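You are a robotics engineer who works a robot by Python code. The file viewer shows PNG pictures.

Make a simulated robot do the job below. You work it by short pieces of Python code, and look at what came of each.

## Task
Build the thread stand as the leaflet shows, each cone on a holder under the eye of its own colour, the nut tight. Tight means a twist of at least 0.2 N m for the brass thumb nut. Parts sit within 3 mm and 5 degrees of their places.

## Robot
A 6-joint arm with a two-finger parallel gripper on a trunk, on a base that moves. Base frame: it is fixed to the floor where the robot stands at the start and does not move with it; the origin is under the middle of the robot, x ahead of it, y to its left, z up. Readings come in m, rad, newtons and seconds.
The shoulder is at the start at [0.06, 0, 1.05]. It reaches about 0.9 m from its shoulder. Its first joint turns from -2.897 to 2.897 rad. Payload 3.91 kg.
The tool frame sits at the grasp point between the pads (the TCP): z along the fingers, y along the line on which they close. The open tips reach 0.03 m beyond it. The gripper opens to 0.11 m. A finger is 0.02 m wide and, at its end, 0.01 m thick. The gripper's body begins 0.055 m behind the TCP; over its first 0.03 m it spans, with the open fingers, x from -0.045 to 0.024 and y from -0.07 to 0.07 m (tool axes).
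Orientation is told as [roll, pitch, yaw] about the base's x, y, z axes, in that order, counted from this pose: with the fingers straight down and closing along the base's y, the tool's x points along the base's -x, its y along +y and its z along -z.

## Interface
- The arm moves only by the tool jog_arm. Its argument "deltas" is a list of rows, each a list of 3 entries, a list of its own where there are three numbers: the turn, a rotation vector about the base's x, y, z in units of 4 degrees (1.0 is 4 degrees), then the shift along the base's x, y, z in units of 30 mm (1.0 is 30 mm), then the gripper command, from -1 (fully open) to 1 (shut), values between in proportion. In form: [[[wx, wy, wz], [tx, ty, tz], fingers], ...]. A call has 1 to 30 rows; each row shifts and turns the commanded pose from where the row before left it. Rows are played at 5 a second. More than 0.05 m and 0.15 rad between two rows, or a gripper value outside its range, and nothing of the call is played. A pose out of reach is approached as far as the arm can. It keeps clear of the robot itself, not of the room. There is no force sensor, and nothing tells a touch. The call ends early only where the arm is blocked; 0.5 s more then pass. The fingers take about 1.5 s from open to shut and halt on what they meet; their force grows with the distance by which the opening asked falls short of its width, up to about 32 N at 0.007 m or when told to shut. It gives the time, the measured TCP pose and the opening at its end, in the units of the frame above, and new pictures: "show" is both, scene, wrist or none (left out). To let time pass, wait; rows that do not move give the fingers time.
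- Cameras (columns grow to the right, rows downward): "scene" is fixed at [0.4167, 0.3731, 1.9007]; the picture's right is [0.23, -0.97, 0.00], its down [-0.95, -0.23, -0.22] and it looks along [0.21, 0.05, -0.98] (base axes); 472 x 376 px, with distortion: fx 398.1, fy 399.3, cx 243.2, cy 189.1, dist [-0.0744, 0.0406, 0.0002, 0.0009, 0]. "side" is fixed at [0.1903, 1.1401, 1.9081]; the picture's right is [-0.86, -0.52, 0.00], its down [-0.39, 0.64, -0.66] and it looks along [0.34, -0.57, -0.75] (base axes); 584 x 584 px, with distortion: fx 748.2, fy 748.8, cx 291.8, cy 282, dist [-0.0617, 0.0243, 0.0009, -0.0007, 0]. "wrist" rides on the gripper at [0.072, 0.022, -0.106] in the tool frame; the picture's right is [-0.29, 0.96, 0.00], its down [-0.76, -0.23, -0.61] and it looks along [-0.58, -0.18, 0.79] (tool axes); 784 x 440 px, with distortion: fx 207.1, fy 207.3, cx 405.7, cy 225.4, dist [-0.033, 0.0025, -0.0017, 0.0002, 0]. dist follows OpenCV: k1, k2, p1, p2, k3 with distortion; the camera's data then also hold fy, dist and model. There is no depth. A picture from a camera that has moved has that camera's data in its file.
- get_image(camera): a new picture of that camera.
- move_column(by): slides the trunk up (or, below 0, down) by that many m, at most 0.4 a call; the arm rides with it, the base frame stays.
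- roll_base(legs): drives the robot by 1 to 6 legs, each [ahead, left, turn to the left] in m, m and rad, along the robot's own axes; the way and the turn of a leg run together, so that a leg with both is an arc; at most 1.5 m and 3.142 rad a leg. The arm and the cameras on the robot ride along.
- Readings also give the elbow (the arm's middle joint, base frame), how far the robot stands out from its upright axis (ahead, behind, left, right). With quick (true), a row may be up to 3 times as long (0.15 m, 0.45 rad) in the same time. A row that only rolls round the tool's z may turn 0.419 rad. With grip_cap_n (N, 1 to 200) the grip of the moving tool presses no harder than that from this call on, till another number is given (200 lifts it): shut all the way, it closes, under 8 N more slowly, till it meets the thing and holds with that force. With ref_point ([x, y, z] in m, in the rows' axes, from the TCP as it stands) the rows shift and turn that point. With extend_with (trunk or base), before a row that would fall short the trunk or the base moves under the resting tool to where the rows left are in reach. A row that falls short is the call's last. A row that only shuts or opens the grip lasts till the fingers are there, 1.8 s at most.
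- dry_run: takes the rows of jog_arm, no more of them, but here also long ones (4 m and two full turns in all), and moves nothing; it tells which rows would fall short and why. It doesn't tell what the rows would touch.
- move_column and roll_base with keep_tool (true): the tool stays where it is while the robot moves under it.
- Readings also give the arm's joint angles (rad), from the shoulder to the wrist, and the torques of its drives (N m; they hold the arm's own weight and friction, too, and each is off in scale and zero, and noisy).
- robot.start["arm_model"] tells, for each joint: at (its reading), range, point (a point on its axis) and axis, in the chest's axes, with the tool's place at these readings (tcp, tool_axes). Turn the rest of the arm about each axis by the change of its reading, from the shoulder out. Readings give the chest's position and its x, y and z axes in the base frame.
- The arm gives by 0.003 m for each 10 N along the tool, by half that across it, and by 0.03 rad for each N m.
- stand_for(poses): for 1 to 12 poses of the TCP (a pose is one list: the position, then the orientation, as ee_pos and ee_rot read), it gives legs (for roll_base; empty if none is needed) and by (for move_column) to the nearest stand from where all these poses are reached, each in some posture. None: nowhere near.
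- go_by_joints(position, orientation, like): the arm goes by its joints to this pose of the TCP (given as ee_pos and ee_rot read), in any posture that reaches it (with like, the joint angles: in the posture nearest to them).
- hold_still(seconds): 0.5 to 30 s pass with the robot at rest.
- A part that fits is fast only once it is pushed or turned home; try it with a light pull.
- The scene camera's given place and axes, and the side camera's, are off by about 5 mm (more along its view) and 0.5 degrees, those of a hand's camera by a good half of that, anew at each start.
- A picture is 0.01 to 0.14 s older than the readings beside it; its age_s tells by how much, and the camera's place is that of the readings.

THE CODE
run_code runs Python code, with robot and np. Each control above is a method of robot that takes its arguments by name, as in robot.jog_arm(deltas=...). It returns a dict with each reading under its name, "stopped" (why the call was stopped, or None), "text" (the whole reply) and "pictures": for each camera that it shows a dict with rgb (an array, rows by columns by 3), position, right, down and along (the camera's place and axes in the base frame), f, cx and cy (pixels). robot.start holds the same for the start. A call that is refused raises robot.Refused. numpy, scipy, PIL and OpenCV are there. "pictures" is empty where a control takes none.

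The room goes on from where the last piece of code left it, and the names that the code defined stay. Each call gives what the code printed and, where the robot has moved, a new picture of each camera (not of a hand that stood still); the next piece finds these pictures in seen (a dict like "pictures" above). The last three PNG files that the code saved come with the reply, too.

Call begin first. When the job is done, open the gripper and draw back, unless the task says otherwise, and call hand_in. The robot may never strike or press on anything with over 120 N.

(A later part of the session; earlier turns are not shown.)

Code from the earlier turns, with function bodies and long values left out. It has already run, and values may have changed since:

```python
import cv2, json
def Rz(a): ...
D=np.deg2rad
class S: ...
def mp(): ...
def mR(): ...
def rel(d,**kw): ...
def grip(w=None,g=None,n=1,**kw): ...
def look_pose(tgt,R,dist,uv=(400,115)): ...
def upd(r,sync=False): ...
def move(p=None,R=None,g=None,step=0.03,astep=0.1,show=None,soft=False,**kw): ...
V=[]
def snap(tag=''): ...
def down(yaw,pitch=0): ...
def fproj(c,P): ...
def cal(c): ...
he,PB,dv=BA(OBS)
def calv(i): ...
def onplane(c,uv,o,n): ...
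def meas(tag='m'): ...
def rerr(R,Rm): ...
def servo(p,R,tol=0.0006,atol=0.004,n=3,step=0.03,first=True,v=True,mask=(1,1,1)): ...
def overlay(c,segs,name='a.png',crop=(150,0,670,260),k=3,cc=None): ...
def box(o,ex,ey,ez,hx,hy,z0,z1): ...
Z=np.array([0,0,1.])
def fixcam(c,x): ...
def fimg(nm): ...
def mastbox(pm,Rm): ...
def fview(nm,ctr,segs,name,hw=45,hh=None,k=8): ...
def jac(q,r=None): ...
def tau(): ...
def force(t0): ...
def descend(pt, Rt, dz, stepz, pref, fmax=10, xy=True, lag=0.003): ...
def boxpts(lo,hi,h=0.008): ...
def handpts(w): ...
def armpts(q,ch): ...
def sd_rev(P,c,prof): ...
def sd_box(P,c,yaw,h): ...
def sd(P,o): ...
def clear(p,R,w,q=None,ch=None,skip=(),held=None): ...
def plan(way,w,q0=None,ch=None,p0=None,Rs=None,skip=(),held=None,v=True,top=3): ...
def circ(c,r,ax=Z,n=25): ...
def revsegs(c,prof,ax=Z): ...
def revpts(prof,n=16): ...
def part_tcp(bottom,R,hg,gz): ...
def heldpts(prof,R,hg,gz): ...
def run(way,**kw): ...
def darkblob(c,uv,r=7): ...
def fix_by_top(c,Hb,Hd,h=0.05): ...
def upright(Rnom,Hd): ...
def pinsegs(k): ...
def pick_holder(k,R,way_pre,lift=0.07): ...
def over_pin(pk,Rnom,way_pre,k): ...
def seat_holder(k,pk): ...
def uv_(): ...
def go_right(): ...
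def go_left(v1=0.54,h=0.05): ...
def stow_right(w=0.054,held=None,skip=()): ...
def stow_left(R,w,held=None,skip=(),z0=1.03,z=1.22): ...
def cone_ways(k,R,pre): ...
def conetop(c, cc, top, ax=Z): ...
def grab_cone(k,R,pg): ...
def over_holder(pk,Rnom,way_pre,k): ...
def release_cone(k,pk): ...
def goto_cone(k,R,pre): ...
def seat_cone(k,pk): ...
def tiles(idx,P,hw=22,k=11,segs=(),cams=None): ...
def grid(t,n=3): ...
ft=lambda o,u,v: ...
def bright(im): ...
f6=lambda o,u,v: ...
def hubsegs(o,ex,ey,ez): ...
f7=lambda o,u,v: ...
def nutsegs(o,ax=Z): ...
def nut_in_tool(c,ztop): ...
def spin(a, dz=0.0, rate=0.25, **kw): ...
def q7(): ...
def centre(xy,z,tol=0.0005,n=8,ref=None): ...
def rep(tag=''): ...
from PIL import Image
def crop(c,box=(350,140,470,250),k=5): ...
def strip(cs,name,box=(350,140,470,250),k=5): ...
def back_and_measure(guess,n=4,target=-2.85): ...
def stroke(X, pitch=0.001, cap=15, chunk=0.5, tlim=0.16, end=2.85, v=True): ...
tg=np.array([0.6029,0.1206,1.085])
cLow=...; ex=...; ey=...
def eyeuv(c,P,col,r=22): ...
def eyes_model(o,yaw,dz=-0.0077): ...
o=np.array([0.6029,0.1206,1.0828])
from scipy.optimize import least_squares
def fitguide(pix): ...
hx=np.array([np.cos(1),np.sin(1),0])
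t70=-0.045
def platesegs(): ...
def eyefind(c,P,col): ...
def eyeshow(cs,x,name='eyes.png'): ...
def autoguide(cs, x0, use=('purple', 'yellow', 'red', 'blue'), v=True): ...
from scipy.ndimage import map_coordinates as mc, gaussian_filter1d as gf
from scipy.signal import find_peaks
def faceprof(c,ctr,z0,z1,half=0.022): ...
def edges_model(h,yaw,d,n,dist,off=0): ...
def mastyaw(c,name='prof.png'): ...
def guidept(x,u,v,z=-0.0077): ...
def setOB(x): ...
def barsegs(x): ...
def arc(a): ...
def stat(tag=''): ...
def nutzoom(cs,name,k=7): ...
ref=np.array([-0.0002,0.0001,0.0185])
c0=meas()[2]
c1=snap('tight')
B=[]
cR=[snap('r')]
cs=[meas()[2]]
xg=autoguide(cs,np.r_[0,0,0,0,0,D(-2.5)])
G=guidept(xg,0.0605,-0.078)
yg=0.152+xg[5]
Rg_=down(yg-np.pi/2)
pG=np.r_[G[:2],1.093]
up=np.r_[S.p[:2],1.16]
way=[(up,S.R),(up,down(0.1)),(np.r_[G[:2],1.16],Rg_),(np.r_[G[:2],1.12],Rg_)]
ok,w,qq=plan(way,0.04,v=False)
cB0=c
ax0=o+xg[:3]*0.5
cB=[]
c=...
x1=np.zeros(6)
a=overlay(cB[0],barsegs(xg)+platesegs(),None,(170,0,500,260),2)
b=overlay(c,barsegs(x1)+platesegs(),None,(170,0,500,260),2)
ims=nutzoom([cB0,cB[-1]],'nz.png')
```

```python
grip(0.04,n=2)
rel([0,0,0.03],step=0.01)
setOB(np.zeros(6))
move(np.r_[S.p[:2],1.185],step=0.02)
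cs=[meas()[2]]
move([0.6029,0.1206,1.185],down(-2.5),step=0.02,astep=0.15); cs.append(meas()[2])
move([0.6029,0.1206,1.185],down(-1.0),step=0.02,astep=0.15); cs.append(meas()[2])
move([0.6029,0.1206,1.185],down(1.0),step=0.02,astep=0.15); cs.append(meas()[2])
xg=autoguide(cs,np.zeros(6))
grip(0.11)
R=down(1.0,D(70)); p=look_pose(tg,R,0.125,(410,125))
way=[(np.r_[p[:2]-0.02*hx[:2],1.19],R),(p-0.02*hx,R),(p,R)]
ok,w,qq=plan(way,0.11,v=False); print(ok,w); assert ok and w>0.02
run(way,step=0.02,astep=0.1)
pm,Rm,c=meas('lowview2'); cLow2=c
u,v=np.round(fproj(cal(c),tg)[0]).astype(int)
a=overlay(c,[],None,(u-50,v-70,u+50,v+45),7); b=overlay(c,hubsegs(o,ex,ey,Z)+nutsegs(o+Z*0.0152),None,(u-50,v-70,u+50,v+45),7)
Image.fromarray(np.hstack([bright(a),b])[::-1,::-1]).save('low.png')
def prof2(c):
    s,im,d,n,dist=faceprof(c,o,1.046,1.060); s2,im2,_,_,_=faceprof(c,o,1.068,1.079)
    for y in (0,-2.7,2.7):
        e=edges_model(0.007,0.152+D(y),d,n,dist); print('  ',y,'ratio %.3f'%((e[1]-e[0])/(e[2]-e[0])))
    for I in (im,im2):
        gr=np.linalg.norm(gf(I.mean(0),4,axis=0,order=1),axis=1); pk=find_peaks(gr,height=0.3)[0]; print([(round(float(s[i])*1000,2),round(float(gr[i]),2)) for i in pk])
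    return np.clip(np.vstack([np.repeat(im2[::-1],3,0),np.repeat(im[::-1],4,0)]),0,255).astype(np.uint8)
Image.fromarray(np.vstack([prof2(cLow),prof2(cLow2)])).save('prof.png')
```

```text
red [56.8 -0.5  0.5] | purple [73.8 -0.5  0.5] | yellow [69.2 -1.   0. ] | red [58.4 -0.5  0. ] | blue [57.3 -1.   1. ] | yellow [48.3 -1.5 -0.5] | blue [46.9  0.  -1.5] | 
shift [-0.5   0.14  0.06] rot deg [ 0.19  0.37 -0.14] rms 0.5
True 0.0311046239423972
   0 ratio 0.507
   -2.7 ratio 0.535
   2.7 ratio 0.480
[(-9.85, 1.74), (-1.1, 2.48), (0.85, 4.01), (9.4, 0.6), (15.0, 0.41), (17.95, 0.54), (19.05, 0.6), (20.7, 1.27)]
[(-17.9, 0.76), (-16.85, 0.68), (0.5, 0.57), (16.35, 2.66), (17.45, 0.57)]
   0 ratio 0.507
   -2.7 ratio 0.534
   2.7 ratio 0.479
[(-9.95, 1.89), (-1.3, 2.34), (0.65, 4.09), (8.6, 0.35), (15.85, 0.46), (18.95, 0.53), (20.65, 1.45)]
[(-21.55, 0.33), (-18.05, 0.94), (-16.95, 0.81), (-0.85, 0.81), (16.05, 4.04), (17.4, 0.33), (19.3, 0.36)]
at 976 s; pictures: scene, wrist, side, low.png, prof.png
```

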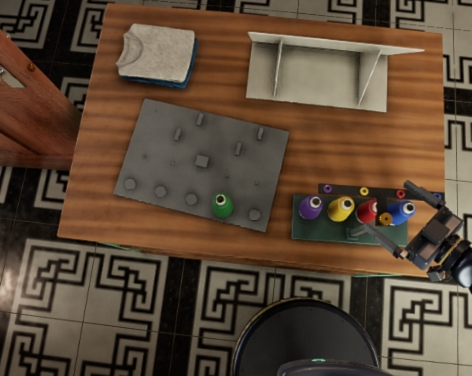

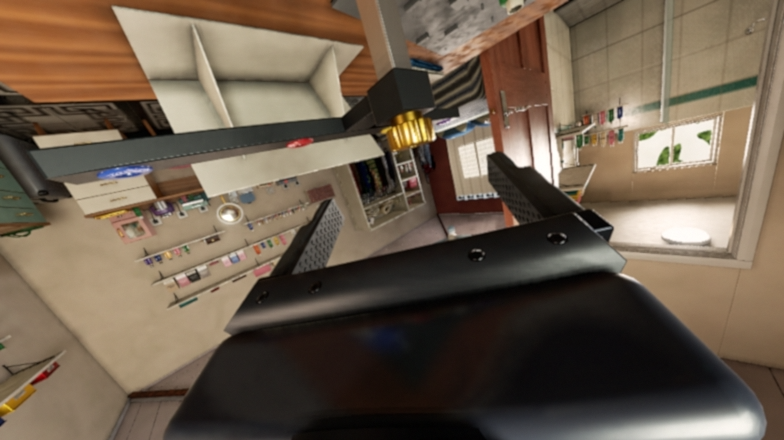

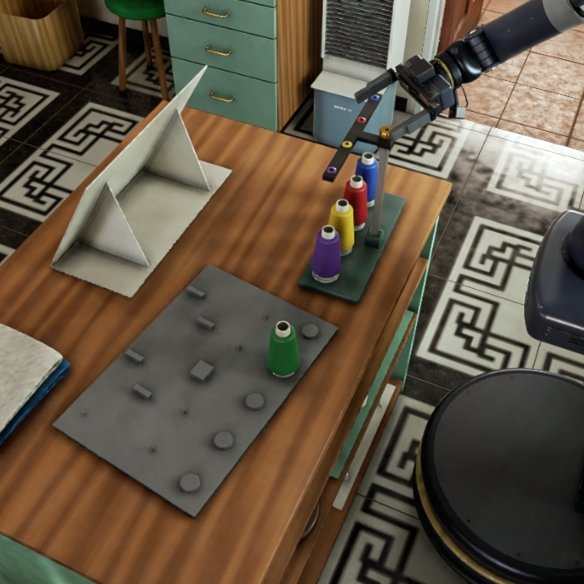

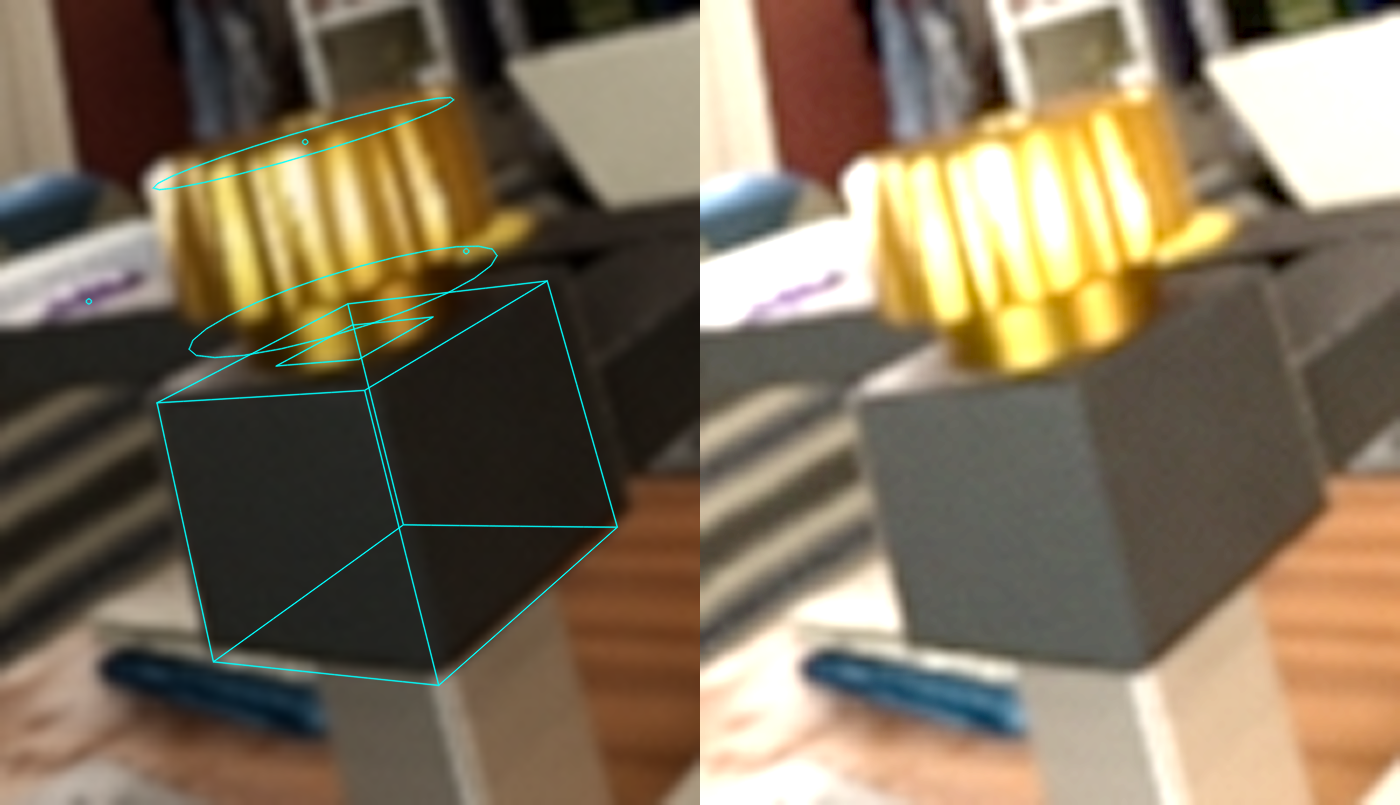

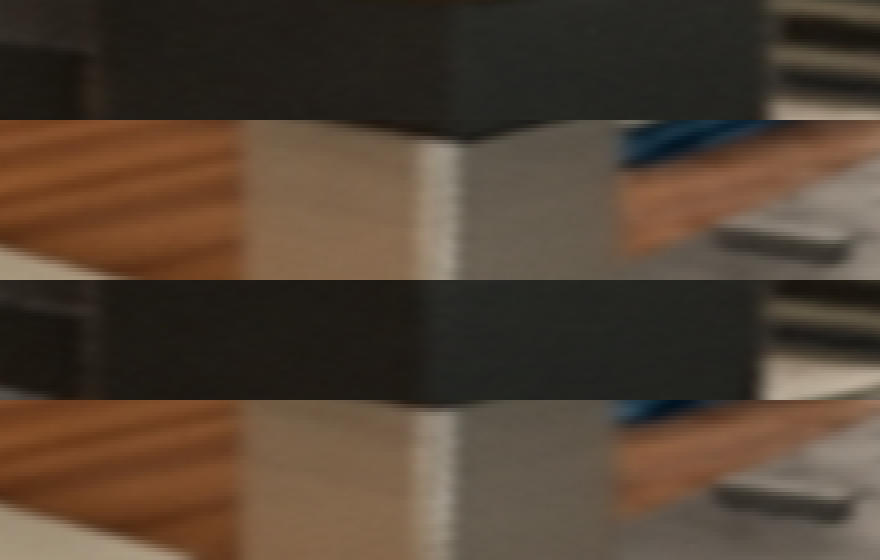

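```python
print('cam',np.round(cal(cLow)['position']*1000,1),np.round(cal(cLow2)['position']*1000,1))
ptop=np.array([0.6029,0.1206,1.185])
way=[(S.p-0.02*hx,S.R),(np.r_[(S.p-0.02*hx)[:2],1.19],S.R),(ptop,down(1.0)),(ptop,down(-0.8)),(ptop,down(-2.65))]
ok,w,qq=plan(way,0.11,v=False); print(ok,w); assert ok and w>0.015
run(way,step=0.02,astep=0.12)
grip(0.045)
move(S.p+Z*(1.0982+0.0185+0.02-mp()[2]),step=0.015)
centre([0.6029,0.1206],1.0982+0.02,tol=0.0012,n=3,ref=ref)
rel([0,0,-0.018],step=0.008)
X,cs=back_and_measure(np.array([0.6029,0.1206,1.098]),n=8)
xg=autoguide(cs,np.zeros(6),v=False)
def nuttri(cs):
    L=[(cal(c),darkblob(c,fproj(cal(c),o+Z*0.0152)[0],6)) for c in cs]
    return least_squares(lambda P:np.concatenate([fproj(cc,P)[0]-uv for cc,uv in L]),o+Z*0.015).x
# earlier sets with the fingers open round the nut
grp=[];cur=[]
for i in range(420,len(V)):
    c=V[i]
    if 0.033<c['w']<0.047 and np.linalg.norm(c['mp'][:2]-o[:2])<0.004 and c['mp'][2]<1.125: cur.append(i)
    elif cur: grp.append(cur); cur=[]
grp.append(cur)
for g in grp:
    qs=[V[i]['q'][6] for i in g]
    if np.ptp(qs)>3: print(g[0],len(g),V[g[0]]['rd']['clock'],np.round(nuttri([V[i] for i in g])*1000,2))
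```

```text
cam [ 530.5   19.3 1104.7] [ 529.9   18.8 1107.2]
True 0.0311046239423972
 c 0 [-0.93  0.33  0.59] [ 0.01 -0.27]
nut top [ 603.39  120.88 1099.52] res [0.35, 0.42, 0.85, 0.69, 0.66, 0.72, 0.54, 0.13, 0.51]
shift [-0.72  0.1   0.08] rot deg [-0.03 -0.4  -0.03] rms 0.83
421 6 802.1 [ 603.22  120.39 1098.23]
455 7 848.1 [ 602.73  120.61 1099.16]
504 8 912.2 [ 602.67  120.45 1097.88]
519 6 927.3 [ 602.75  120.6  1098.12]
550 9 991.3 [ 603.39  120.88 1099.51]
at 1000 s; pictures: scene, wrist, side
```

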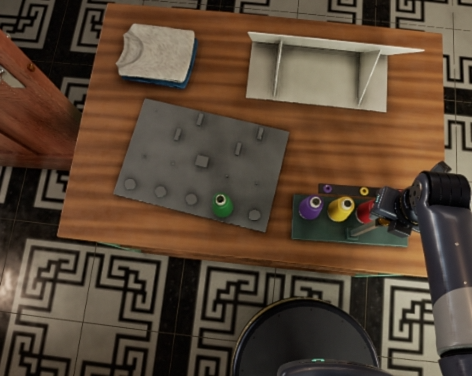

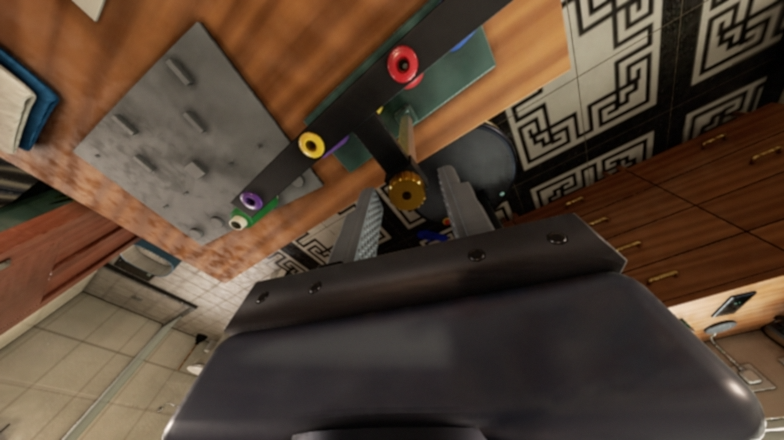

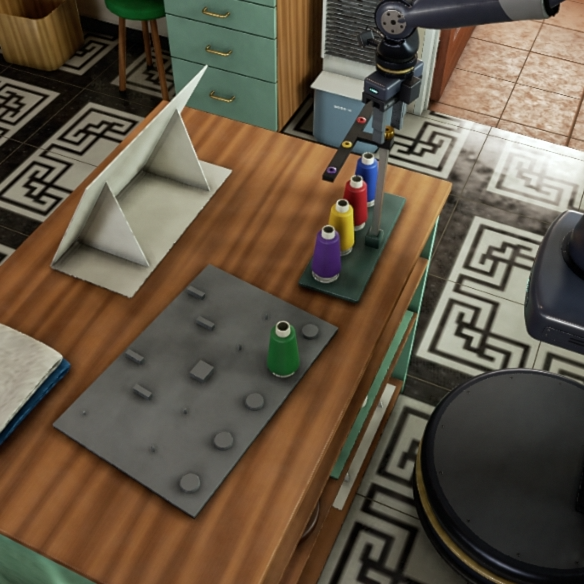

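```python
def sidemean(n=6):
    return np.mean([robot.get_image(camera='side')['pictures']['side']['rgb'].astype(float) for _ in range(n)],0)
rel([0,0,0.03],step=0.01)
spin(2.85,rate=0.35)   # q7 about 0
grip(g=1,grip_cap_n=20)
tip=np.array([0,0,0.0295])
centre([0.6029,0.1206],1.0982+0.008,tol=0.0008,n=5,ref=tip)
sA=sidemean()
rel([0,0,-0.002]); t_p=tau(); pm,Rm,c=meas()
for i in range(16):
    rel([0,0,-0.001]); F=force(t_p); pm,Rm,c=meas()
    print(i,'tip z %.2f'%((pm+Rm@tip)[2]*1000),'cmd %.2f'%(S.p[2]*1000-29.5),np.round(F,1))
    if F[2]<-12: break
upd(robot.hold_still(seconds=2)); pm,Rm,c=meas(); print('rest tip z %.2f'%((pm+Rm@tip)[2]*1000),np.round(force(t_p),1))
rel([0,0,0.002+0.001*(i+1)],step=0.005)
sB=sidemean()
def shift(A,B,box):
    a=A[box[1]:box[3],box[0]:box[2]].mean(2).astype(np.float32); b=B[box[1]:box[3],box[0]:box[2]].mean(2).astype(np.float32)
    M=np.eye(2,3,dtype=np.float32); cv2.findTransformECC(a,b,M,cv2.MOTION_TRANSLATION,(3,200,1e-6),None,1); return np.round(M[:,2],3)
print('purple eye',shift(sA,sB,(320,160,343,184)),'yellow eye',shift(sA,sB,(338,136,356,154)),'green cone',shift(sA,sB,(265,318,302,380)))
```

```text
c 0 [  0.9    2.11 -13.69] [ 0.08 -0.09]
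 c 1 [ 0.41 -1.07 -4.46] [ 0.07 -0.18]
 c 2 [ 0.46 -0.88 -1.87] [ 0.05 -0.1 ]
 c 3 [ 0.48  0.17 -2.08] [ 0.09 -0.06]
 c 4 [-0.2  -0.13 -1.42] [ 0.1  -0.11]
0 tip z 1103.97 cmd 1101.37 [0.  0.1 0.7]
1 tip z 1102.27 cmd 1100.37 [-0.1  0.1  0.7]
2 tip z 1100.54 cmd 1099.37 [ 0.1 -0.2  0.1]
3 tip z 1100.39 cmd 1098.37 [ 0.1 -0.3 -0. ]
4 tip z 1099.73 cmd 1097.37 [ 1.   0.3 -0.4]
5 tip z 1099.70 cmd 1096.37 [ 0.1  0.6 -4.1]
6 tip z 1099.30 cmd 1095.37 [ 0.   1.1 -6. ]
7 tip z 1099.27 cmd 1094.37 [ 0.4  1.1 -9. ]
8 tip z 1099.27 cmd 1093.37 [ 0.1 -0.8 -9.7]
9 tip z 1099.28 cmd 1092.37 [  0.9   0.6 -13.8]
rest tip z 1099.99 [  0.    0.7 -11.5]
purple eye [0.006 0.007] yellow eye [0.025 0.03 ] green cone [ 0.002 -0.011]
at 1016 s; pictures: scene, wrist, side
```

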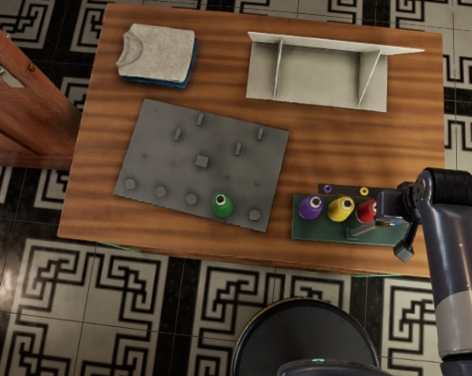

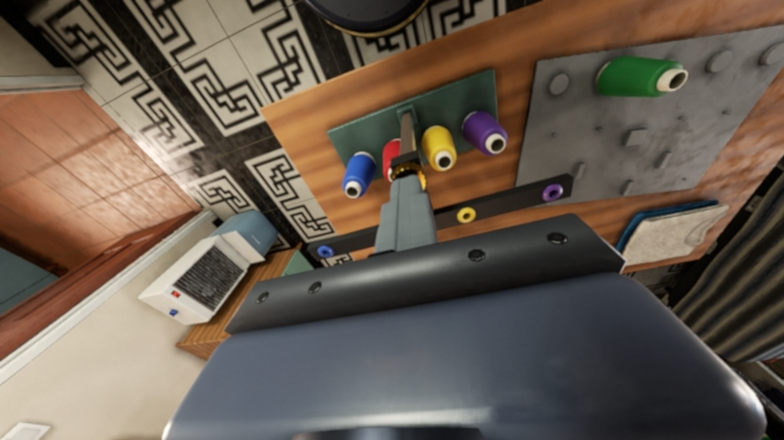

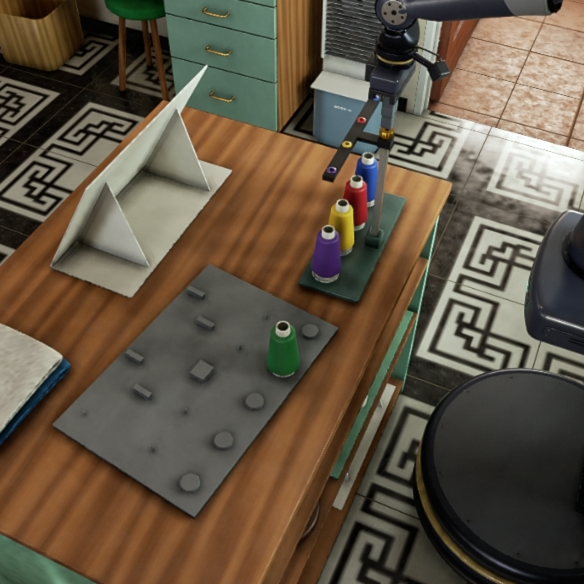

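```python
rel([0,0,0.05],step=0.015)
grip(0.09,grip_cap_n=200)
cs=[]
R=down(0.152)
way=[(np.array([0.56,0.115,1.17]),R)]
ok,w,qq=plan(way,0.09,v=False); assert ok and w>0.02
run(way,step=0.02); cs.append(meas()[2])
way=[(np.array([0.50,0.105,1.17]),R),(np.array([0.50,0.105,1.10]),down(0.152,D(10)))]
ok,w,qq=plan(way,0.09); assert ok and w>0.02
run(way,step=0.02); cs.append(meas()[2])
segs=platesegs()
for k,pk in (('purple','p1'),('yellow','p2'),('red','p3'),('blue','p4')):
    segs+= [circ(np.r_[PB[pk][:2],0.933],0.0125,Z),circ(np.r_[PB[pk][:2],0.8177],0.026,Z),circ(np.r_[PB[pk][:2],1.0751],0.0085,Z)]
ims=[overlay(c,segs,None,(250,60,560,260),3) for c in cs]
Image.fromarray(bright(np.hstack(ims))).save('fin.png')
way=[(np.array([0.47,0.10,1.20]),R),(np.array([0.47,-0.10,1.24]),R)]
ok,w,qq=plan(way,0.09); assert ok and w>0.02
run(way,step=0.025)
upd(robot.hold_still(seconds=5))
fview('side',np.array([0.65,0.13,0.95]),segs,'fs.png',70,115,4)
print(S.r['text'])
```

```text
q [ 0.01  0.12  1.73 -0.    1.3  -0.03] |q5|>1.30 lim 0.70 err 0.0000 [('finger-nut', 70), ('finger-hub', 78), ('finger-stud', 80)]
  q [ 0.01  0.12  1.97  0.01  0.88 -0.04] |q5|>0.88 lim 0.69 err 0.0000 [('finger-hub', 84), ('body-nut', 85), ('finger-nut', 87)]
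  q [ 0.01  0.01  1.74 -0.    1.39 -0.03] |q5|>0.99 lim 0.61 err 0.0000 [('finger-hub', 91), ('finger-nut', 93), ('finger-mast', 100)]
  q [ 0.64  0.09  1.54 -0.    1.51 -0.66] |q5|>1.41 lim 0.49 err 0.0000 [('finger-nut', 139), ('finger-hub', 148), ('finger-stud', 150)]
clock: 1031.6
ee_pos: [0.4696, -0.0989, 1.2413]
ee_rot: [0.001, -0.003, 0.157]
width: 0.0903
joint angles: [0.648, 0.089, 0.0, 1.538, 0.002, 1.515, -0.675]
joint torques: [-1.02, -7.27, 0.84, -6.69, -0.09, 0.07, -0.07]
elbow: [0.1766, 0.0661, 1.495]
trunk travel left (down, up): [-0.57, 0.02]
robot x, y, heading: [0.1159, 0.0571, 0.132]
stands out: [0.383, 0.296, 0.296, 0.296]
chest position: [0.1166, 0.0597, 1.1306]
chest axes: [[0.9915, 0.1301, -0.0001], [-0.1301, 0.9915, -0.0001], [0.0001, 0.0002, 1.0]]
at 1032 s; pictures: scene, wrist, side, fin.png, fs.png
```

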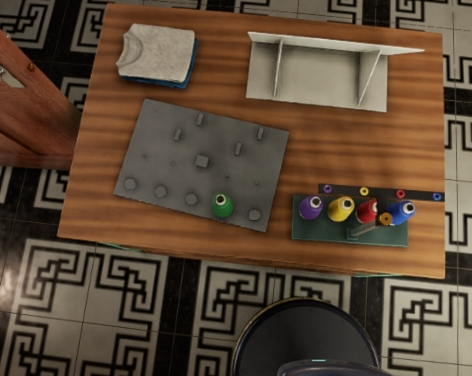

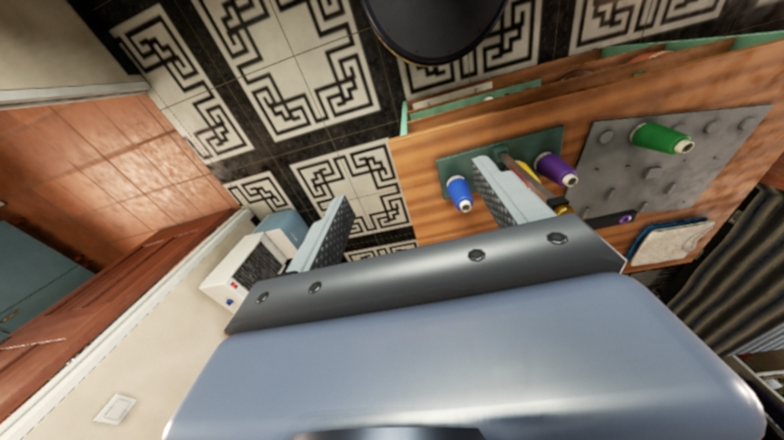

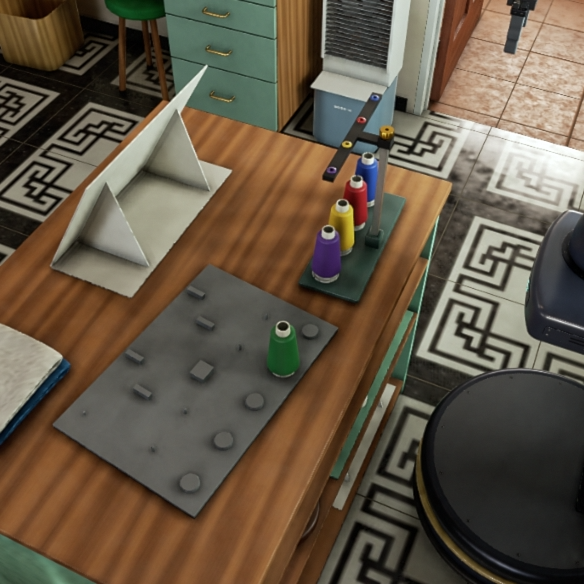

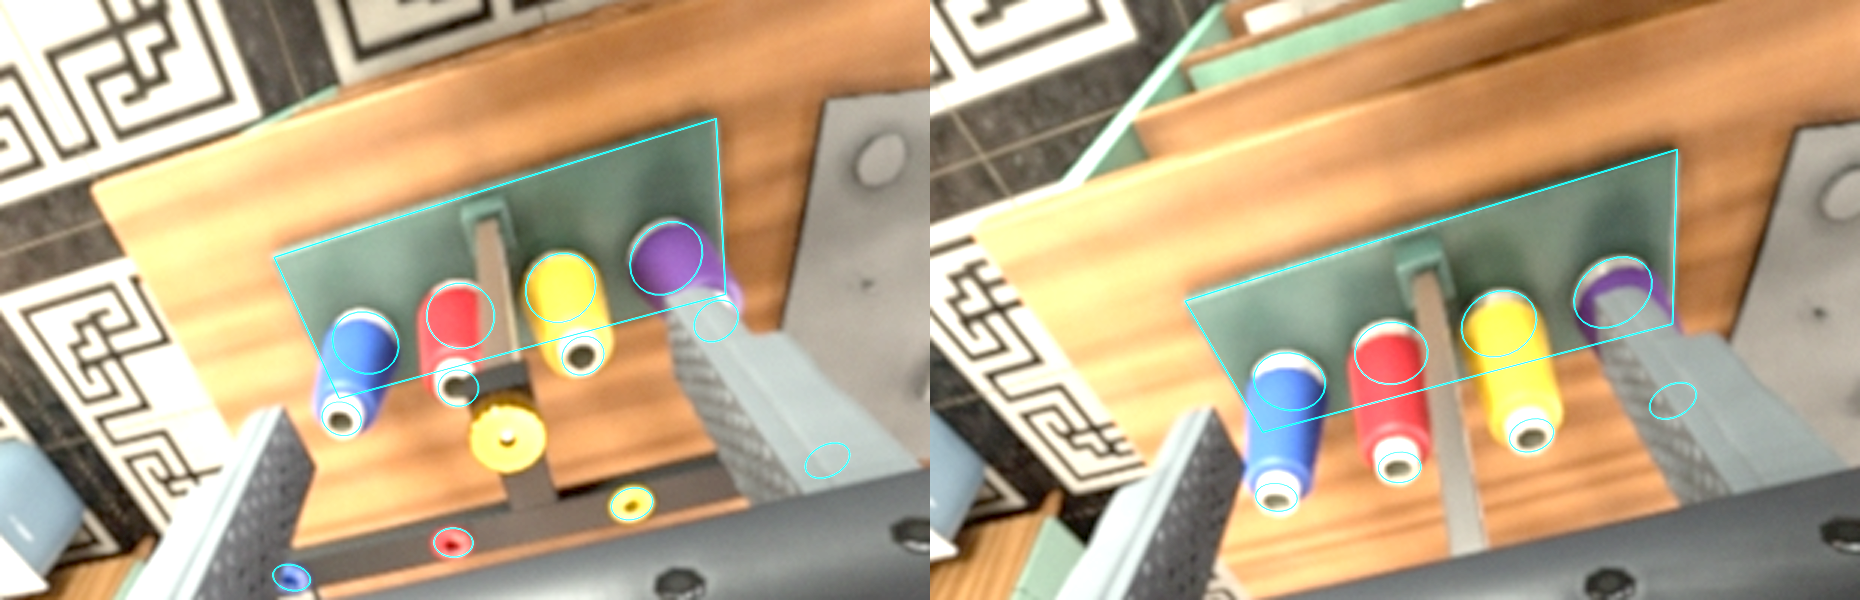

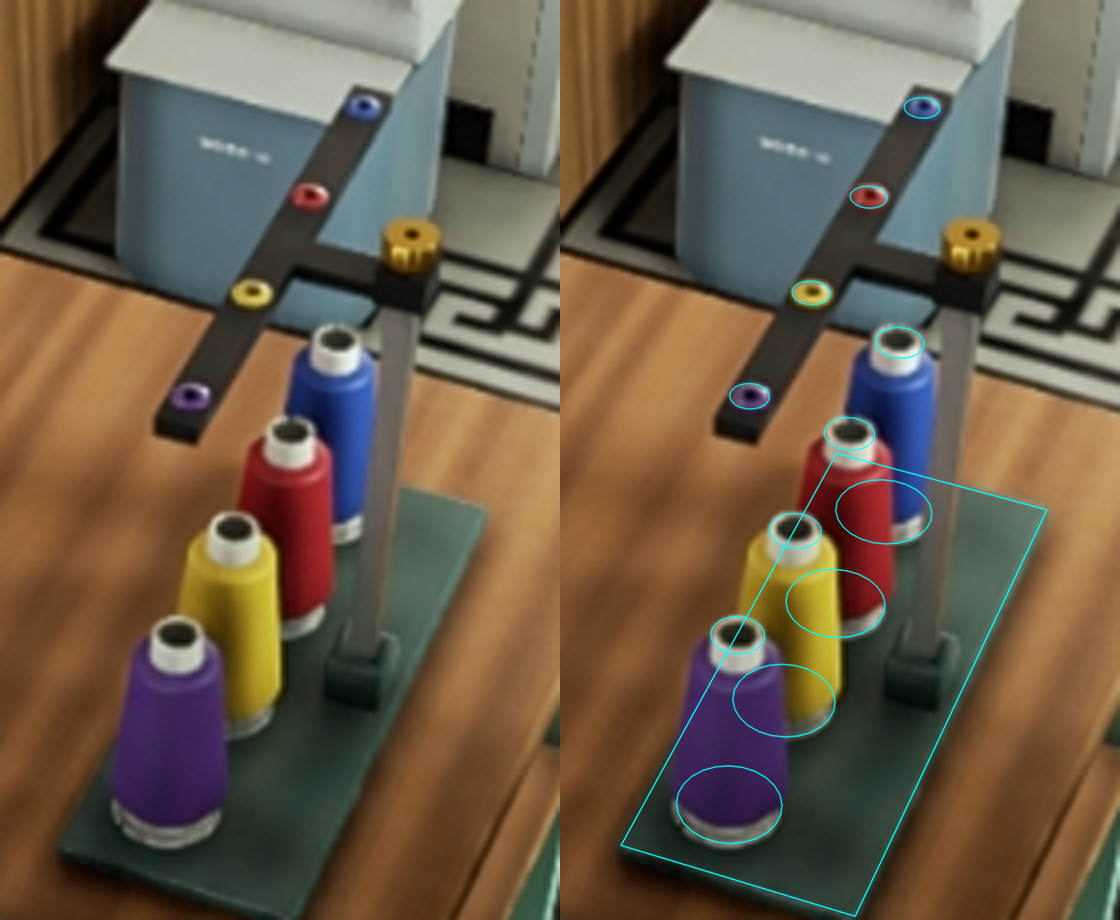

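Request:
hand_in()

```text
Handed in.
```

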